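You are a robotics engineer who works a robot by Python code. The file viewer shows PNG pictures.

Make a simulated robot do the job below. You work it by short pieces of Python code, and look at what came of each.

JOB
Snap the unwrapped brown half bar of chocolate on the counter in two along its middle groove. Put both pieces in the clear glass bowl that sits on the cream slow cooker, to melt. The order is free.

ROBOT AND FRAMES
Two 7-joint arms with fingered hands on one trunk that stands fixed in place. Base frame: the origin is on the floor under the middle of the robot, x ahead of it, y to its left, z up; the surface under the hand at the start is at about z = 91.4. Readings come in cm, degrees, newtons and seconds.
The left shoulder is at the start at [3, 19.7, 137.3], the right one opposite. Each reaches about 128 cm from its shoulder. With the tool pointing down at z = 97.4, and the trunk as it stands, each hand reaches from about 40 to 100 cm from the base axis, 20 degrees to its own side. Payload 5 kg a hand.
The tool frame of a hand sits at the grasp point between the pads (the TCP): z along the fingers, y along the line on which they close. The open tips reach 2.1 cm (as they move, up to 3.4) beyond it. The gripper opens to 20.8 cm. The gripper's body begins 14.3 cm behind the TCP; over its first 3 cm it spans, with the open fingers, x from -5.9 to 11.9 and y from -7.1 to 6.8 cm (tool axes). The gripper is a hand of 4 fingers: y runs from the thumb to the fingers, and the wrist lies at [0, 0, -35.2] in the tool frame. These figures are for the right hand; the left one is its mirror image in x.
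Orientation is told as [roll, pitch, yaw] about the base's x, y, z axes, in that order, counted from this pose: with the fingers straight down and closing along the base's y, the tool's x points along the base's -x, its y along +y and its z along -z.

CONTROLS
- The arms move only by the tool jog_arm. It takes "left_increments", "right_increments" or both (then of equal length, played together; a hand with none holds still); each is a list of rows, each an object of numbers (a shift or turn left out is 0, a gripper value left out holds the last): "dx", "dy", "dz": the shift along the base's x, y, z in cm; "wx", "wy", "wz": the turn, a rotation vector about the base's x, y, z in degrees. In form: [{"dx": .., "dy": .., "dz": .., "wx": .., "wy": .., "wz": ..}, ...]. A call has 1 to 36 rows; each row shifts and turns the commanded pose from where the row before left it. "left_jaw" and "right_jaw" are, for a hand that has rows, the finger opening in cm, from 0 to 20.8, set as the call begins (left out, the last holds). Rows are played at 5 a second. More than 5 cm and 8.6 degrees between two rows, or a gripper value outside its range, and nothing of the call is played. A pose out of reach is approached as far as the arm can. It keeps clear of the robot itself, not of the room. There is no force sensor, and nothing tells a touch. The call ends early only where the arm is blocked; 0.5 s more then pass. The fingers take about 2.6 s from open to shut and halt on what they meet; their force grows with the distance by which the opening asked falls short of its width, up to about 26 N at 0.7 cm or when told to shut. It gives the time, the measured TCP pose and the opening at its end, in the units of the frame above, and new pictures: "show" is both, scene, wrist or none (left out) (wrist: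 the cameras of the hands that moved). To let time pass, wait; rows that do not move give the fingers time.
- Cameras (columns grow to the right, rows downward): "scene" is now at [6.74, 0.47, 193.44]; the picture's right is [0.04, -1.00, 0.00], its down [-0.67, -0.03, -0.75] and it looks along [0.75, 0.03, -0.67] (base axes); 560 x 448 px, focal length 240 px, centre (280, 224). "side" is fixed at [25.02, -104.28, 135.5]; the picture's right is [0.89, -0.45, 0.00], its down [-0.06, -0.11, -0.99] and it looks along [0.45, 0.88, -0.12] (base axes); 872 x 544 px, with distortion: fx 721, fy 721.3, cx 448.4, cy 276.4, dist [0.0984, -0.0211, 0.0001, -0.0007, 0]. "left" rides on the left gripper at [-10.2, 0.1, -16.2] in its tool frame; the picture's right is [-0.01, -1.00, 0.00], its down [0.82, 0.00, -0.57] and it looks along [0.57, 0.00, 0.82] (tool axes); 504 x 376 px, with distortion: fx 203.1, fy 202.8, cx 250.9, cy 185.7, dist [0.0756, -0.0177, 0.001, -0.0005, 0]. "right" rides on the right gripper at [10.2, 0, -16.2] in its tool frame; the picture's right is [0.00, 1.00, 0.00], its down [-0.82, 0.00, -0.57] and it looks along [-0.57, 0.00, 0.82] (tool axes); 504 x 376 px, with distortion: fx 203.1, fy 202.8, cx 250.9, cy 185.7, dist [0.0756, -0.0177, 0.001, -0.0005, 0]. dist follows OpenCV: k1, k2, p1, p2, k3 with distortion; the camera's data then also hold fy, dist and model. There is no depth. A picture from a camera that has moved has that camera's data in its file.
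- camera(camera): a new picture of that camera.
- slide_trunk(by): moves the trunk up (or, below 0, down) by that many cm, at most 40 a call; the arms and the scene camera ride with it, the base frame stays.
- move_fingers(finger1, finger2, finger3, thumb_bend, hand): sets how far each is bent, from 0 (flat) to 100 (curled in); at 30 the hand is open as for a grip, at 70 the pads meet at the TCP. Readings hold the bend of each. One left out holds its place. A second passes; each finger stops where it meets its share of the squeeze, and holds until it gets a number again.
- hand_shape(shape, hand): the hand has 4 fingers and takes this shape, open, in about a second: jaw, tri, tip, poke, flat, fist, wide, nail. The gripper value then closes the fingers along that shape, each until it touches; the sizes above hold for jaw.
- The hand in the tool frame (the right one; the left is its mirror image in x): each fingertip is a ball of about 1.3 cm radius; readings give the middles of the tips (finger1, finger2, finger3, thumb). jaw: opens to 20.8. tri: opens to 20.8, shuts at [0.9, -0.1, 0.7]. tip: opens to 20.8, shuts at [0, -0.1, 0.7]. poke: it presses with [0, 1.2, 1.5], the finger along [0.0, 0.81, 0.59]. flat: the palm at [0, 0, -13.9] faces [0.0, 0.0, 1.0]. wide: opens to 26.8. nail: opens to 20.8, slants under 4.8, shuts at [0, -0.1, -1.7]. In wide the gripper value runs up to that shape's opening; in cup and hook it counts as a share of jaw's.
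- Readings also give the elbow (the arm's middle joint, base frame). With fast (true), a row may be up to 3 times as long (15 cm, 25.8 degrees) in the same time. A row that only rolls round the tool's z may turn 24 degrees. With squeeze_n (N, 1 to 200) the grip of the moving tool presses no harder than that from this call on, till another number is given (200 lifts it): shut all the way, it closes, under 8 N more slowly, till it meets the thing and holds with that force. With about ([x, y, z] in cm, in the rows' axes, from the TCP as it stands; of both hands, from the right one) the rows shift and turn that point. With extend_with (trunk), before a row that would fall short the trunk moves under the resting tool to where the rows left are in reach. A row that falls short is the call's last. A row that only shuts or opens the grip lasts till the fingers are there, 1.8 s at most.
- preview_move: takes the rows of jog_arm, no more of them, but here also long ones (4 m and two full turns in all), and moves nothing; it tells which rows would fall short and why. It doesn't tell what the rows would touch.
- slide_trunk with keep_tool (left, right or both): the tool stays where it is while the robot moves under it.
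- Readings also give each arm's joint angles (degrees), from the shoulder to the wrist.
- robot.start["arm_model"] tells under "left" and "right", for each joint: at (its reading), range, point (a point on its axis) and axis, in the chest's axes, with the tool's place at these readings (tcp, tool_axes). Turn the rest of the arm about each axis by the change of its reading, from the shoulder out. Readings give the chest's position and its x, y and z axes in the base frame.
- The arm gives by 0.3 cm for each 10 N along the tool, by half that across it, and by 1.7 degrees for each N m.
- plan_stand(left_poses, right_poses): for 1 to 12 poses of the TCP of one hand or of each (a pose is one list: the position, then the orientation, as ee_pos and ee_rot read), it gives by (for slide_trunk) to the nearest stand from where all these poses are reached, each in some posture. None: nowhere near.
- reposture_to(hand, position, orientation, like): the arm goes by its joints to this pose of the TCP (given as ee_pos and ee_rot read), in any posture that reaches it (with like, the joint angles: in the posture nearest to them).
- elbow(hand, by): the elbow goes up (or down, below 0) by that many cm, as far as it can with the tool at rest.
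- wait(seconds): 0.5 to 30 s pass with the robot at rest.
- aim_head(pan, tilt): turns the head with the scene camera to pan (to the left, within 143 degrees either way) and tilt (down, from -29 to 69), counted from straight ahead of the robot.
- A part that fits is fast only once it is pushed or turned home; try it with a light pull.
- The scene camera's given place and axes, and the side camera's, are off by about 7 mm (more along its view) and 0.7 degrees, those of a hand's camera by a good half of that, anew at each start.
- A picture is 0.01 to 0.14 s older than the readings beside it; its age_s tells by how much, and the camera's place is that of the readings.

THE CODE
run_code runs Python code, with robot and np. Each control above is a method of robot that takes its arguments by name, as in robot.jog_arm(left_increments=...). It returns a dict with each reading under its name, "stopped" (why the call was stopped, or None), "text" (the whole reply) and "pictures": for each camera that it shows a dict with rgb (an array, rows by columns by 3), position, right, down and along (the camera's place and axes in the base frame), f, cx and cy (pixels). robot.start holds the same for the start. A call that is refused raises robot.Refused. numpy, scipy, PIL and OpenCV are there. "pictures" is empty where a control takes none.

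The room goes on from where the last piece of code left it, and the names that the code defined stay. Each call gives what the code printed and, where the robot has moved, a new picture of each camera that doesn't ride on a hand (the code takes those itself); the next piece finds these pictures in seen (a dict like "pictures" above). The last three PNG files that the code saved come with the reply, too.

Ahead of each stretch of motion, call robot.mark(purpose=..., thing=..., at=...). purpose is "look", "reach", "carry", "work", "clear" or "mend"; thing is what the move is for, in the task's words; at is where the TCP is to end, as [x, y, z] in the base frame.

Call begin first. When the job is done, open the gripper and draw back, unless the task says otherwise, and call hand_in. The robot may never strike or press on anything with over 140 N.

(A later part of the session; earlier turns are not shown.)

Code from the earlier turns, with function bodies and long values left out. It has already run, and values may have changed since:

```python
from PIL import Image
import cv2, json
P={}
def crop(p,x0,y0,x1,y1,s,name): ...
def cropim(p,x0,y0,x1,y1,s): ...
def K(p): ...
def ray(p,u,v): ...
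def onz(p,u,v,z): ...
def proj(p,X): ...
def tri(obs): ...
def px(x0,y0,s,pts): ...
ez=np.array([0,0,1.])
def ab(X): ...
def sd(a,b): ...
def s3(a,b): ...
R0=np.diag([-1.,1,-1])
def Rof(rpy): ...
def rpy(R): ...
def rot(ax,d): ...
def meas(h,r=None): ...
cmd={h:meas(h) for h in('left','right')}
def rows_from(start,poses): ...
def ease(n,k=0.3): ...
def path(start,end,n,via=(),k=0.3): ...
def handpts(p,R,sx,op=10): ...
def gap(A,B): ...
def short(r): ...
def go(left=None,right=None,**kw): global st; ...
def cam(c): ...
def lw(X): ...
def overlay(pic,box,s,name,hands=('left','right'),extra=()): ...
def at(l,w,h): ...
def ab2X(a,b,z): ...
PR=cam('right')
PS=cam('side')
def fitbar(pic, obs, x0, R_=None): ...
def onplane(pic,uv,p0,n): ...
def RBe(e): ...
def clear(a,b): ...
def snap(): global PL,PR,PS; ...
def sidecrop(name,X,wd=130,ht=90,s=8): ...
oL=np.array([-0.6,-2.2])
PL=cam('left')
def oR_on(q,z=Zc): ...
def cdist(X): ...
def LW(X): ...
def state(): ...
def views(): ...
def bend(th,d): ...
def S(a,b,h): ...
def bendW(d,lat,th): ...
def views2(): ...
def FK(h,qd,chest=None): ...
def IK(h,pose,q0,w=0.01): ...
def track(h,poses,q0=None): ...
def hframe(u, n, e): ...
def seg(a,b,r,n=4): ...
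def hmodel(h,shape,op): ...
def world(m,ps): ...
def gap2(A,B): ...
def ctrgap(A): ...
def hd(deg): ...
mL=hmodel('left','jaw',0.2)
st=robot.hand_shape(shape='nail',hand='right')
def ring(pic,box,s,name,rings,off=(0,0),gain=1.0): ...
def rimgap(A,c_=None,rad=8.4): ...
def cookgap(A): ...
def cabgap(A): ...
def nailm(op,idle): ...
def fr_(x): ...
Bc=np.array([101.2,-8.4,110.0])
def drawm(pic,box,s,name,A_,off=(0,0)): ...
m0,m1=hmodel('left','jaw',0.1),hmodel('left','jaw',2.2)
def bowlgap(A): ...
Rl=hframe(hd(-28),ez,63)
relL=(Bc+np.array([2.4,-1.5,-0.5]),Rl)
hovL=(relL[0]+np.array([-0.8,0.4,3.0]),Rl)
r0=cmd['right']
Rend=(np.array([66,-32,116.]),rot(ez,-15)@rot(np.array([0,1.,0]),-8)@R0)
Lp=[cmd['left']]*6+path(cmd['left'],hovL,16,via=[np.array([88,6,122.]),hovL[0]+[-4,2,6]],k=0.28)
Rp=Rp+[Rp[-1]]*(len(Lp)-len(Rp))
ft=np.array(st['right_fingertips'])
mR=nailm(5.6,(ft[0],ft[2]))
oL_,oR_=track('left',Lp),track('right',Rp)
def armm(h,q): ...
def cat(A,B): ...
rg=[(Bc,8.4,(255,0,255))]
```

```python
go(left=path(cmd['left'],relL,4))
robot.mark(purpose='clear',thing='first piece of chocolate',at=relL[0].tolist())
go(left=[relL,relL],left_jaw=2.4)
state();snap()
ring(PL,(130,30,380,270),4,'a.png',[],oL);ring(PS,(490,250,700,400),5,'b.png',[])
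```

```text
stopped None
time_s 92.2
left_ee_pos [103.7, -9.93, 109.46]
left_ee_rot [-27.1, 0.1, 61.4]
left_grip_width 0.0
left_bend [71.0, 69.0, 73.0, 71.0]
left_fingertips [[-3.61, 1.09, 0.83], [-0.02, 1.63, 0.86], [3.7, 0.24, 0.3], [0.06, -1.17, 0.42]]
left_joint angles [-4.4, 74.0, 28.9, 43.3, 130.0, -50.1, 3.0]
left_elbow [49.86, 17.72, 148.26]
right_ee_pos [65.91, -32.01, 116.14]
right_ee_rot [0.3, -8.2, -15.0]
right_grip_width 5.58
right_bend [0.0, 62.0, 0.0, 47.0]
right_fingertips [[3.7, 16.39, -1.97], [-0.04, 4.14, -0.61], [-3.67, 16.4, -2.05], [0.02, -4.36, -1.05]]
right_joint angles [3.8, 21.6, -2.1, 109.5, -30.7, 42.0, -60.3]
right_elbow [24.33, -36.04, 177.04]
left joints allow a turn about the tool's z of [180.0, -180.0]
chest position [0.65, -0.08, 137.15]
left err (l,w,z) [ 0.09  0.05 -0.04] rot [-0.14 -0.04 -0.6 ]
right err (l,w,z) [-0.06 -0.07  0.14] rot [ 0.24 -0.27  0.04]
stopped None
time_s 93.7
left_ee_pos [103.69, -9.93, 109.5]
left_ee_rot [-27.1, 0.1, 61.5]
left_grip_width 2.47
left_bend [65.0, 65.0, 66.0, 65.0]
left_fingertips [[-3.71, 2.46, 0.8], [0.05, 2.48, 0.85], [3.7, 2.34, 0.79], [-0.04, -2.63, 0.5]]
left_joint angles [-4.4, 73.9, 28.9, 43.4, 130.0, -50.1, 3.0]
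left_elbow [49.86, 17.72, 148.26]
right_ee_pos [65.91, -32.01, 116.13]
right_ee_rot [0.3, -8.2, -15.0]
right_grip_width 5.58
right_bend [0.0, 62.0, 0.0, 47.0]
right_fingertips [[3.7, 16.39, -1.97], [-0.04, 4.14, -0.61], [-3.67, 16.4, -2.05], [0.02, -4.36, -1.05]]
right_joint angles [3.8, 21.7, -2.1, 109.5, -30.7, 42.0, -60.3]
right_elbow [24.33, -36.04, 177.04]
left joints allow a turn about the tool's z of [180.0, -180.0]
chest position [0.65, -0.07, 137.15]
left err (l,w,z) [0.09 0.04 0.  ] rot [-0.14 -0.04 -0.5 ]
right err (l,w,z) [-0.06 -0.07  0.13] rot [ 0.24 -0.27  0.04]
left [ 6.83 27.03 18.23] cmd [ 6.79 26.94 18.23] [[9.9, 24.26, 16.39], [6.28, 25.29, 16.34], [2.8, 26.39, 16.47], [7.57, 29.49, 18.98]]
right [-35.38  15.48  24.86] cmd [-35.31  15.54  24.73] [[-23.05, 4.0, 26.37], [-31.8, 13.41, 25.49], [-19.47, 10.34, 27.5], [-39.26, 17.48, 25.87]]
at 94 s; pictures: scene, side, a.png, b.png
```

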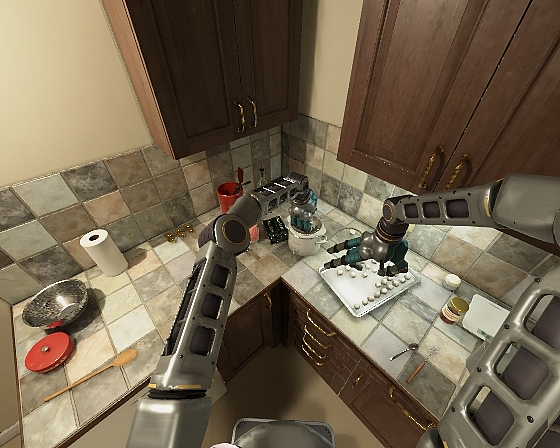

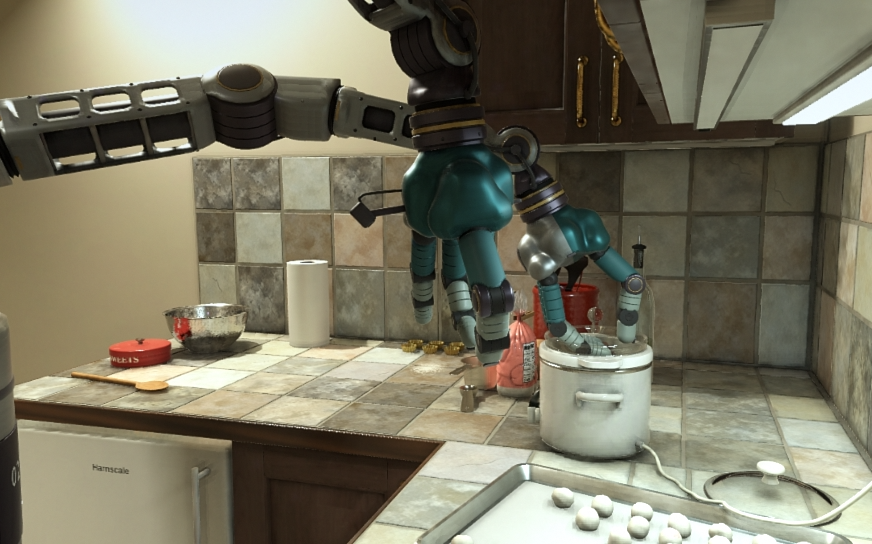

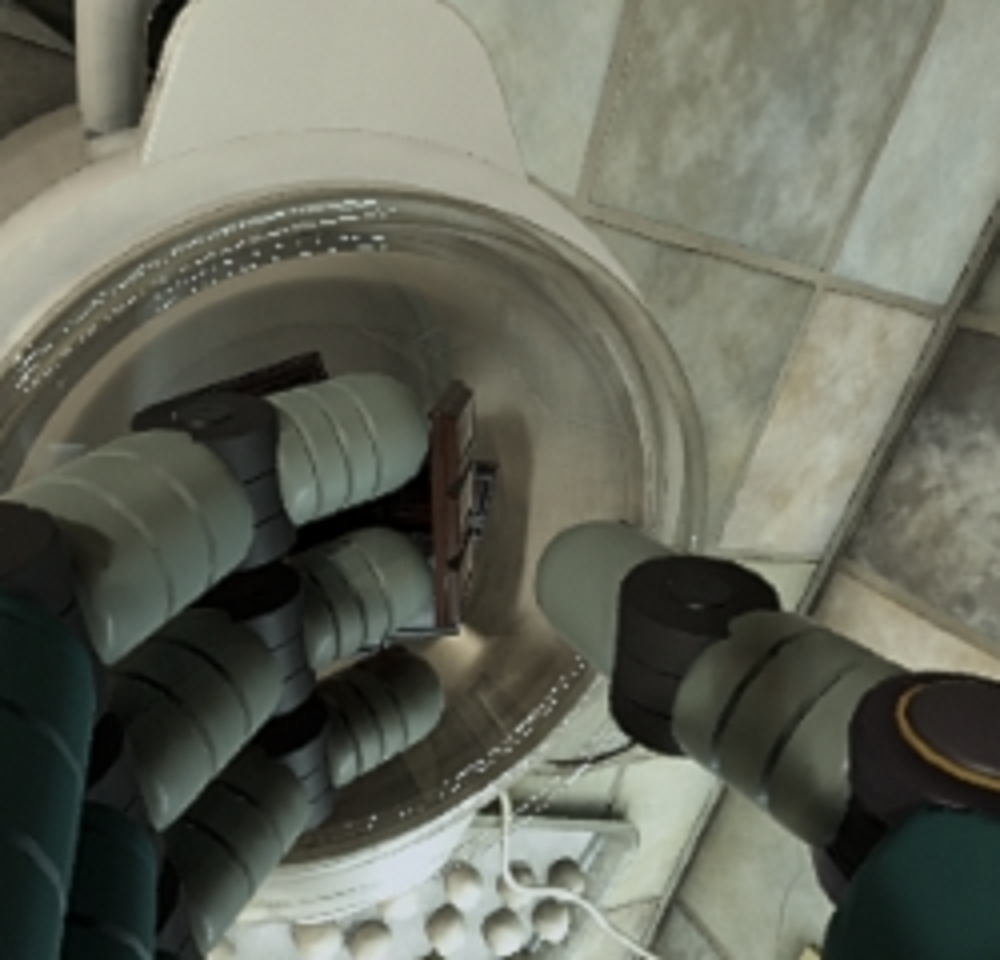

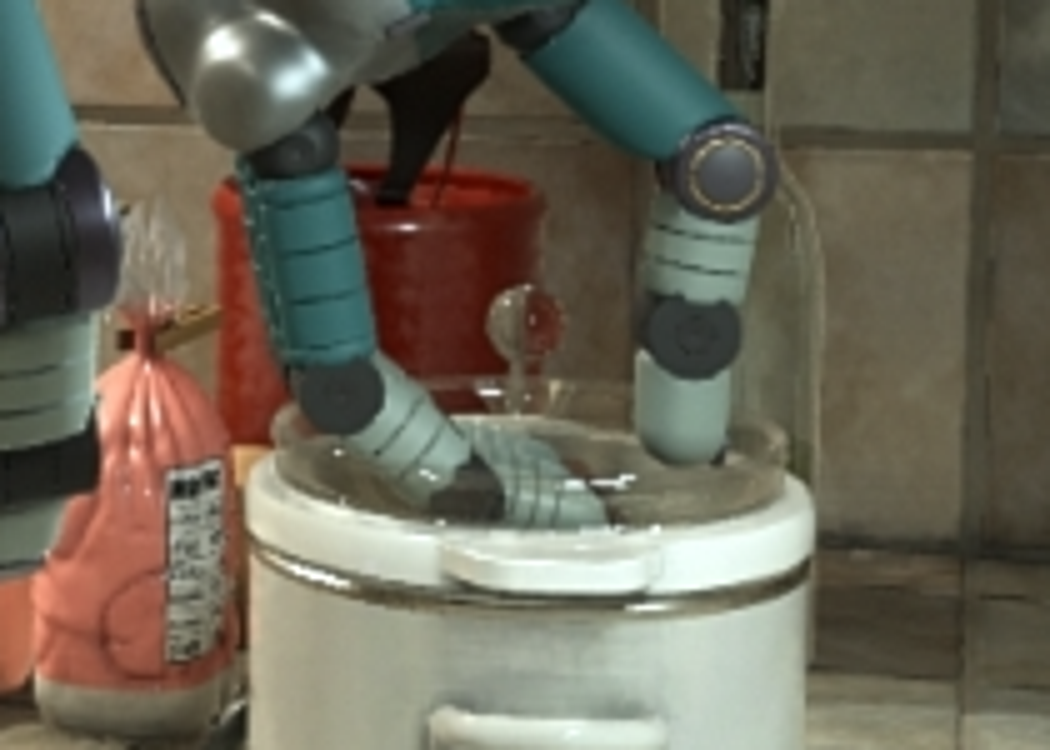

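```python
p0,R_=cmd['left']
up=(p0+np.array([-2.4,1.3,7.0]),R_)
P1=path(cmd['left'],up,6)
m2=hmodel('left','jaw',2.5)
gs=[round(bowlgap(world(m2,ps)),2) for ps in [cmd['left']]+P1];print(gs)
fin=(np.array([86,3,125.]),hframe(hd(-33),ez,60))
if min(gs[1:])>=gs[0]-0.05:
    robot.mark(purpose='clear',thing='glass bowl',at=fin[0].tolist())
    go(left=P1)
    snap();ring(PL,(130,30,380,270),4,'a.png',[],oL)
    P2=path(cmd['left'],fin,9,via=[up[0]+[-3,2,7]])
    print([round(bowlgap(world(hmodel('left','jaw',min(11,2.5+1.6*(i+2.5))),ps)),1) for i,ps in enumerate(P2)])
```

```text
[np.float64(0.64), np.float64(0.98), np.float64(1.53), np.float64(2.19), np.float64(3.16), np.float64(4.22), np.float64(4.72)]
stopped None
time_s 95.4
left_ee_pos [101.24, -8.52, 116.47]
left_ee_rot [-27.1, 0.0, 61.5]
left_grip_width 2.47
left_bend [65.0, 65.0, 66.0, 65.0]
left_fingertips [[-3.71, 2.46, 0.8], [0.05, 2.48, 0.85], [3.7, 2.34, 0.79], [-0.04, -2.63, 0.5]]
left_joint angles [-4.4, 65.5, 27.3, 51.4, 132.8, -50.8, 4.9]
left_elbow [47.86, 20.23, 154.56]
right_ee_pos [65.93, -32.02, 116.12]
right_ee_rot [0.3, -8.2, -15.0]
right_grip_width 5.58
right_bend [0.0, 62.0, 0.0, 47.0]
right_fingertips [[3.7, 16.39, -1.97], [-0.04, 4.14, -0.61], [-3.67, 16.4, -2.05], [0.02, -4.36, -1.05]]
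right_joint angles [3.8, 21.6, -2.1, 109.4, -30.6, 42.1, -60.4]
right_elbow [24.63, -35.98, 177.2]
left joints allow a turn about the tool's z of [180.0, -180.0]
chest position [0.7, -0.14, 137.1]
left err (l,w,z) [-0.03  0.09 -0.03] rot [-0.05 -0.09 -0.5 ]
right err (l,w,z) [-0.04 -0.06  0.12] rot [ 0.24 -0.27  0.04]
[np.float64(4.0), np.float64(4.6), np.float64(6.0), np.float64(8.1), np.float64(10.5), np.float64(13.1), np.float64(15.6), np.float64(16.6), np.float64(17.0)]
at 95 s; pictures: scene, side, a.png
```

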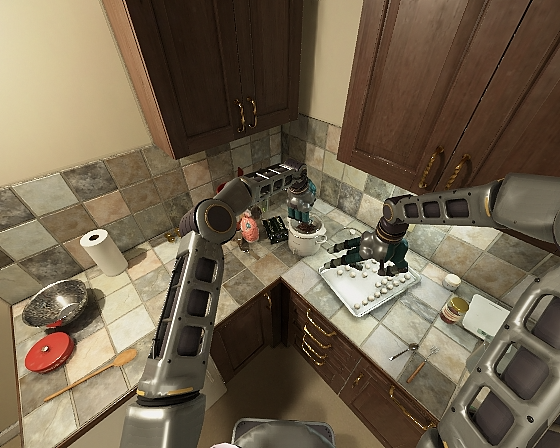

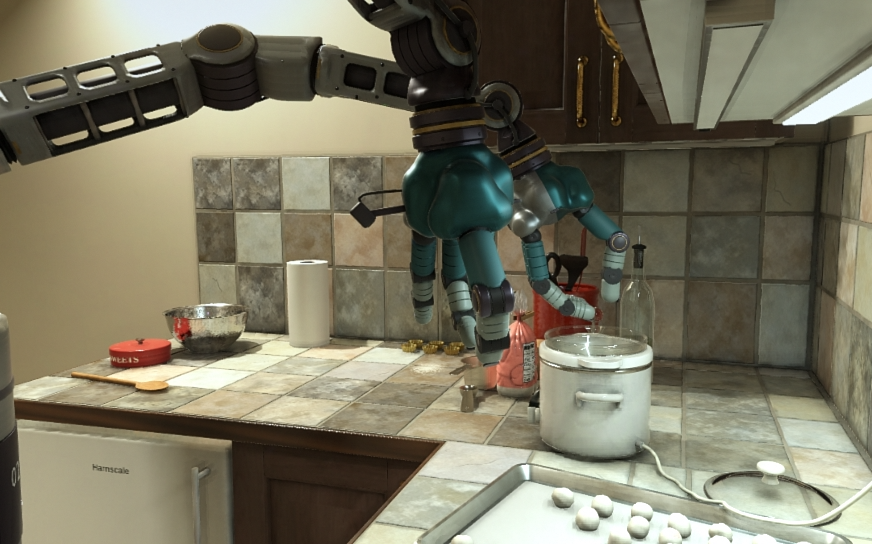

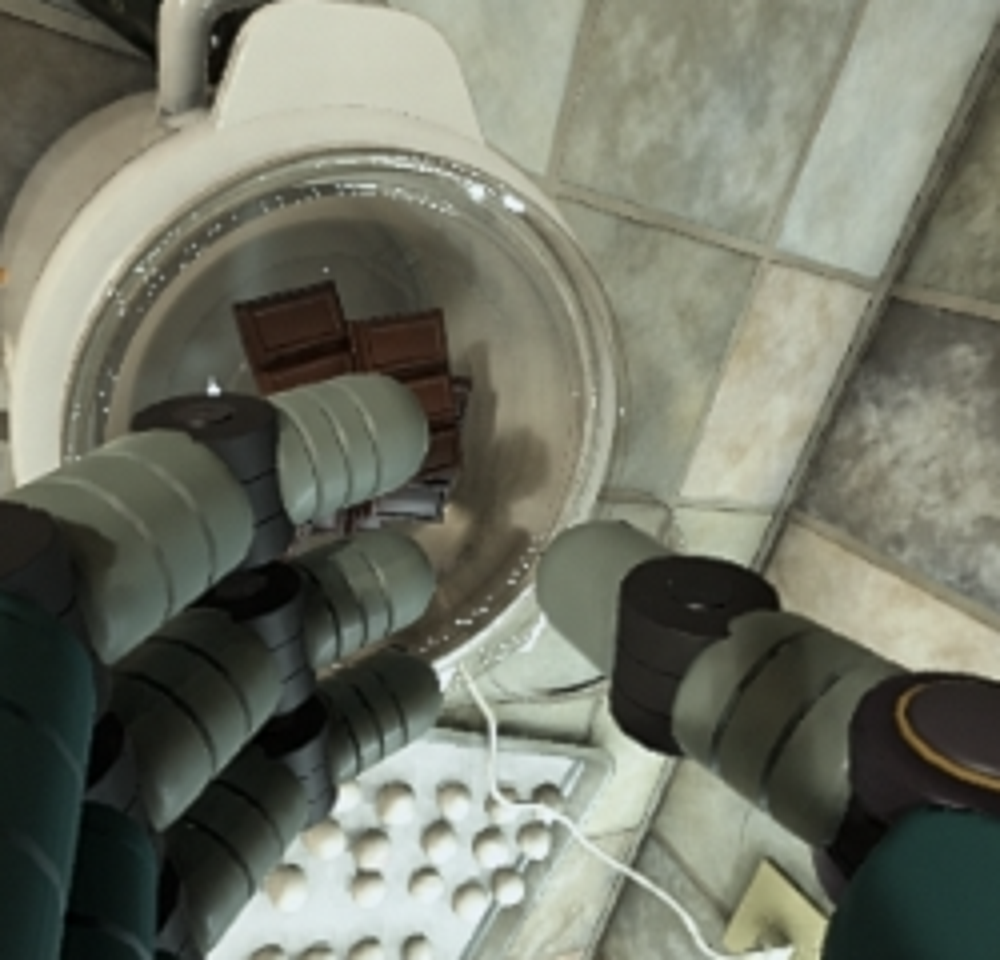

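```python
robot.mark(purpose='clear',thing='glass bowl',at=fin[0].tolist())
go(left=P2,left_jaw=11)
snap();sc=cam('scene')
u,v=proj(PL,Bc-4*ez)[0];ring(PL,(int(u-55),int(v-55),int(u+55),int(v+55)),8,'a.png',[],gain=1.25)
Image.fromarray(np.vstack([np.array(P['side']['rgb']),np.array(PS['rgb'])])).save('b.png')
Image.fromarray(np.hstack([np.array(P['scene']['rgb']),np.array(sc['rgb'])])).resize((1680,672),Image.LANCZOS).save('c.png')
```

```text
stopped None
time_s 98.3
left_ee_pos [85.75, 3.09, 125.14]
left_ee_rot [-30.0, -0.1, 56.6]
left_grip_width 10.86
left_bend [49.0, 49.0, 49.0, 49.0]
left_fingertips [[-3.66, 6.79, 0.79], [-0.01, 6.68, 0.78], [3.73, 6.74, 0.81], [-0.02, -6.95, 0.62]]
left_joint angles [12.1, 37.9, 33.5, 91.6, 134.2, -38.7, 5.9]
left_elbow [35.0, 36.3, 169.0]
right_ee_pos [66.04, -31.95, 115.99]
right_ee_rot [0.3, -8.2, -15.0]
right_grip_width 5.58
right_bend [0.0, 62.0, 0.0, 47.0]
right_fingertips [[3.7, 16.39, -1.97], [-0.04, 4.14, -0.61], [-3.67, 16.4, -2.05], [0.02, -4.36, -1.05]]
right_joint angles [3.8, 21.7, -2.0, 109.3, -30.6, 42.2, -60.4]
right_elbow [24.63, -35.98, 177.2]
left joints allow a turn about the tool's z of [190.0, -180.0]
chest position [0.51, -0.05, 137.16]
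left err (l,w,z) [-0.24 -0.11  0.14] rot [ 0.08 -0.05 -0.4 ]
right err (l,w,z) [-0.01  0.06 -0.01] rot [ 0.24 -0.27  0.04]
at 98 s; pictures: scene, side, a.png, b.png, c.png
```

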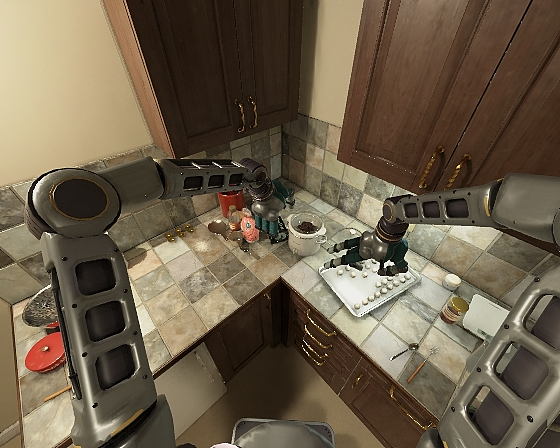

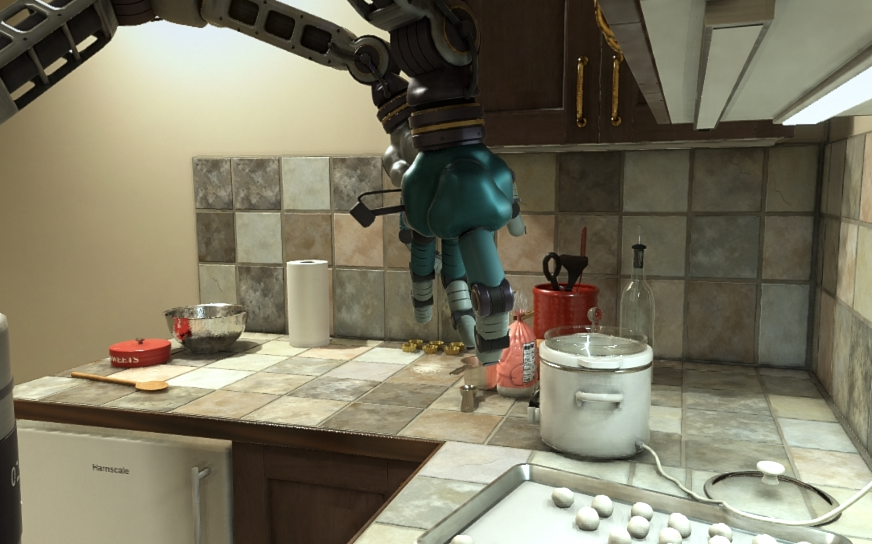

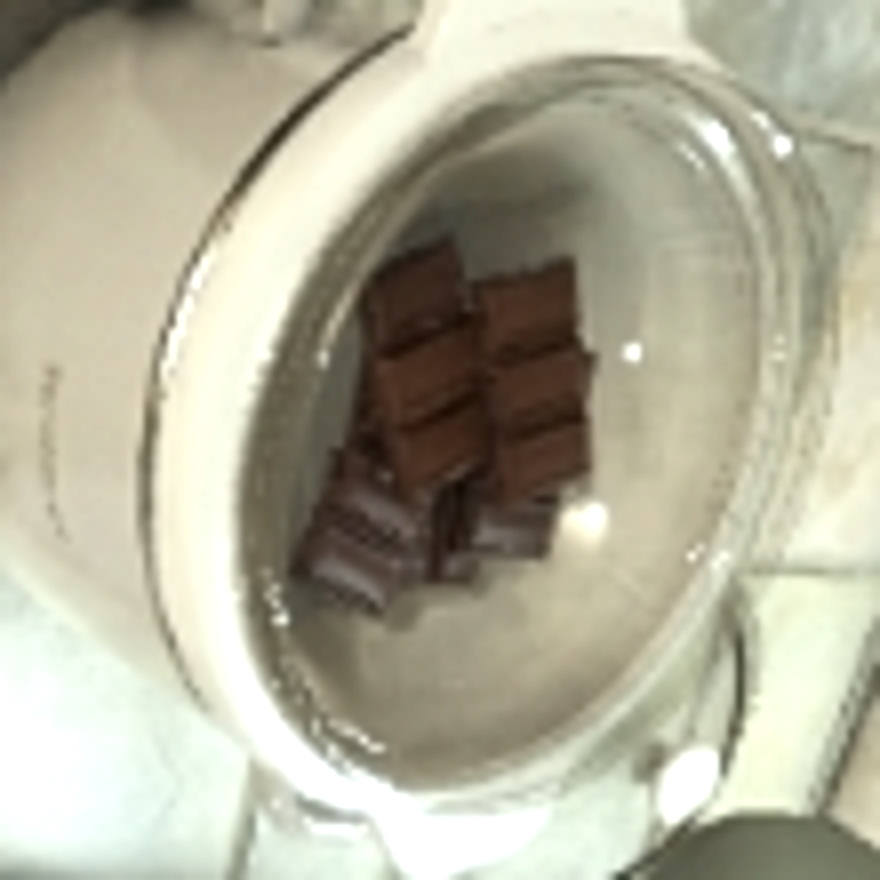

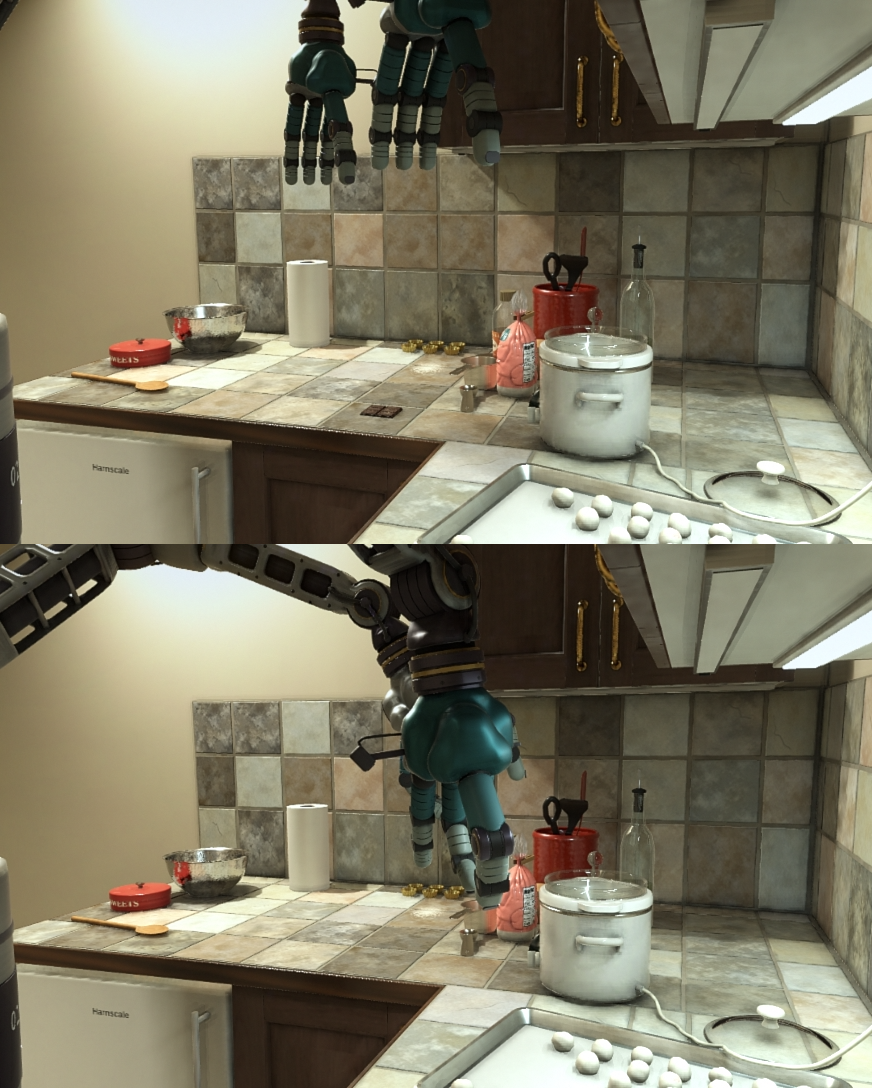

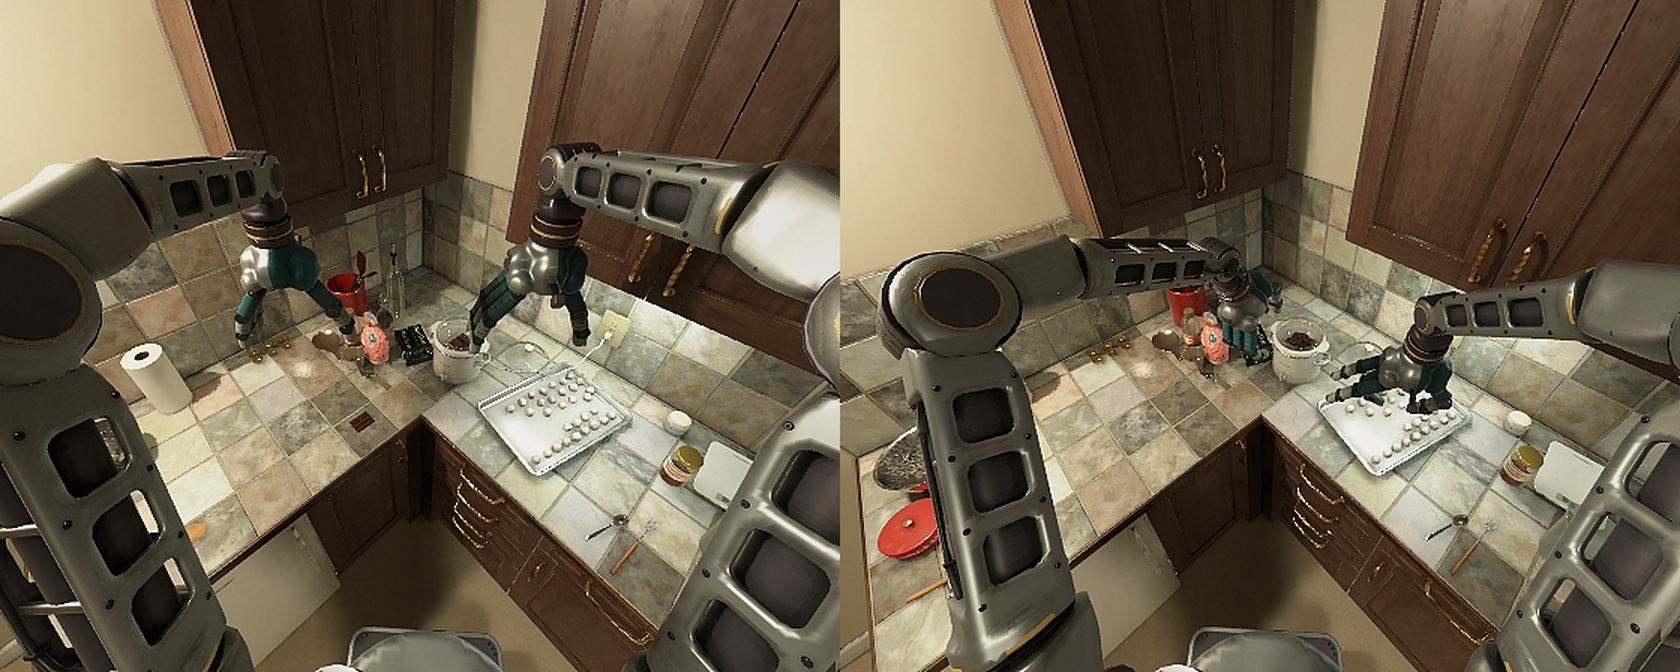

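Request:
hand_in()

```text
Handed in.
```

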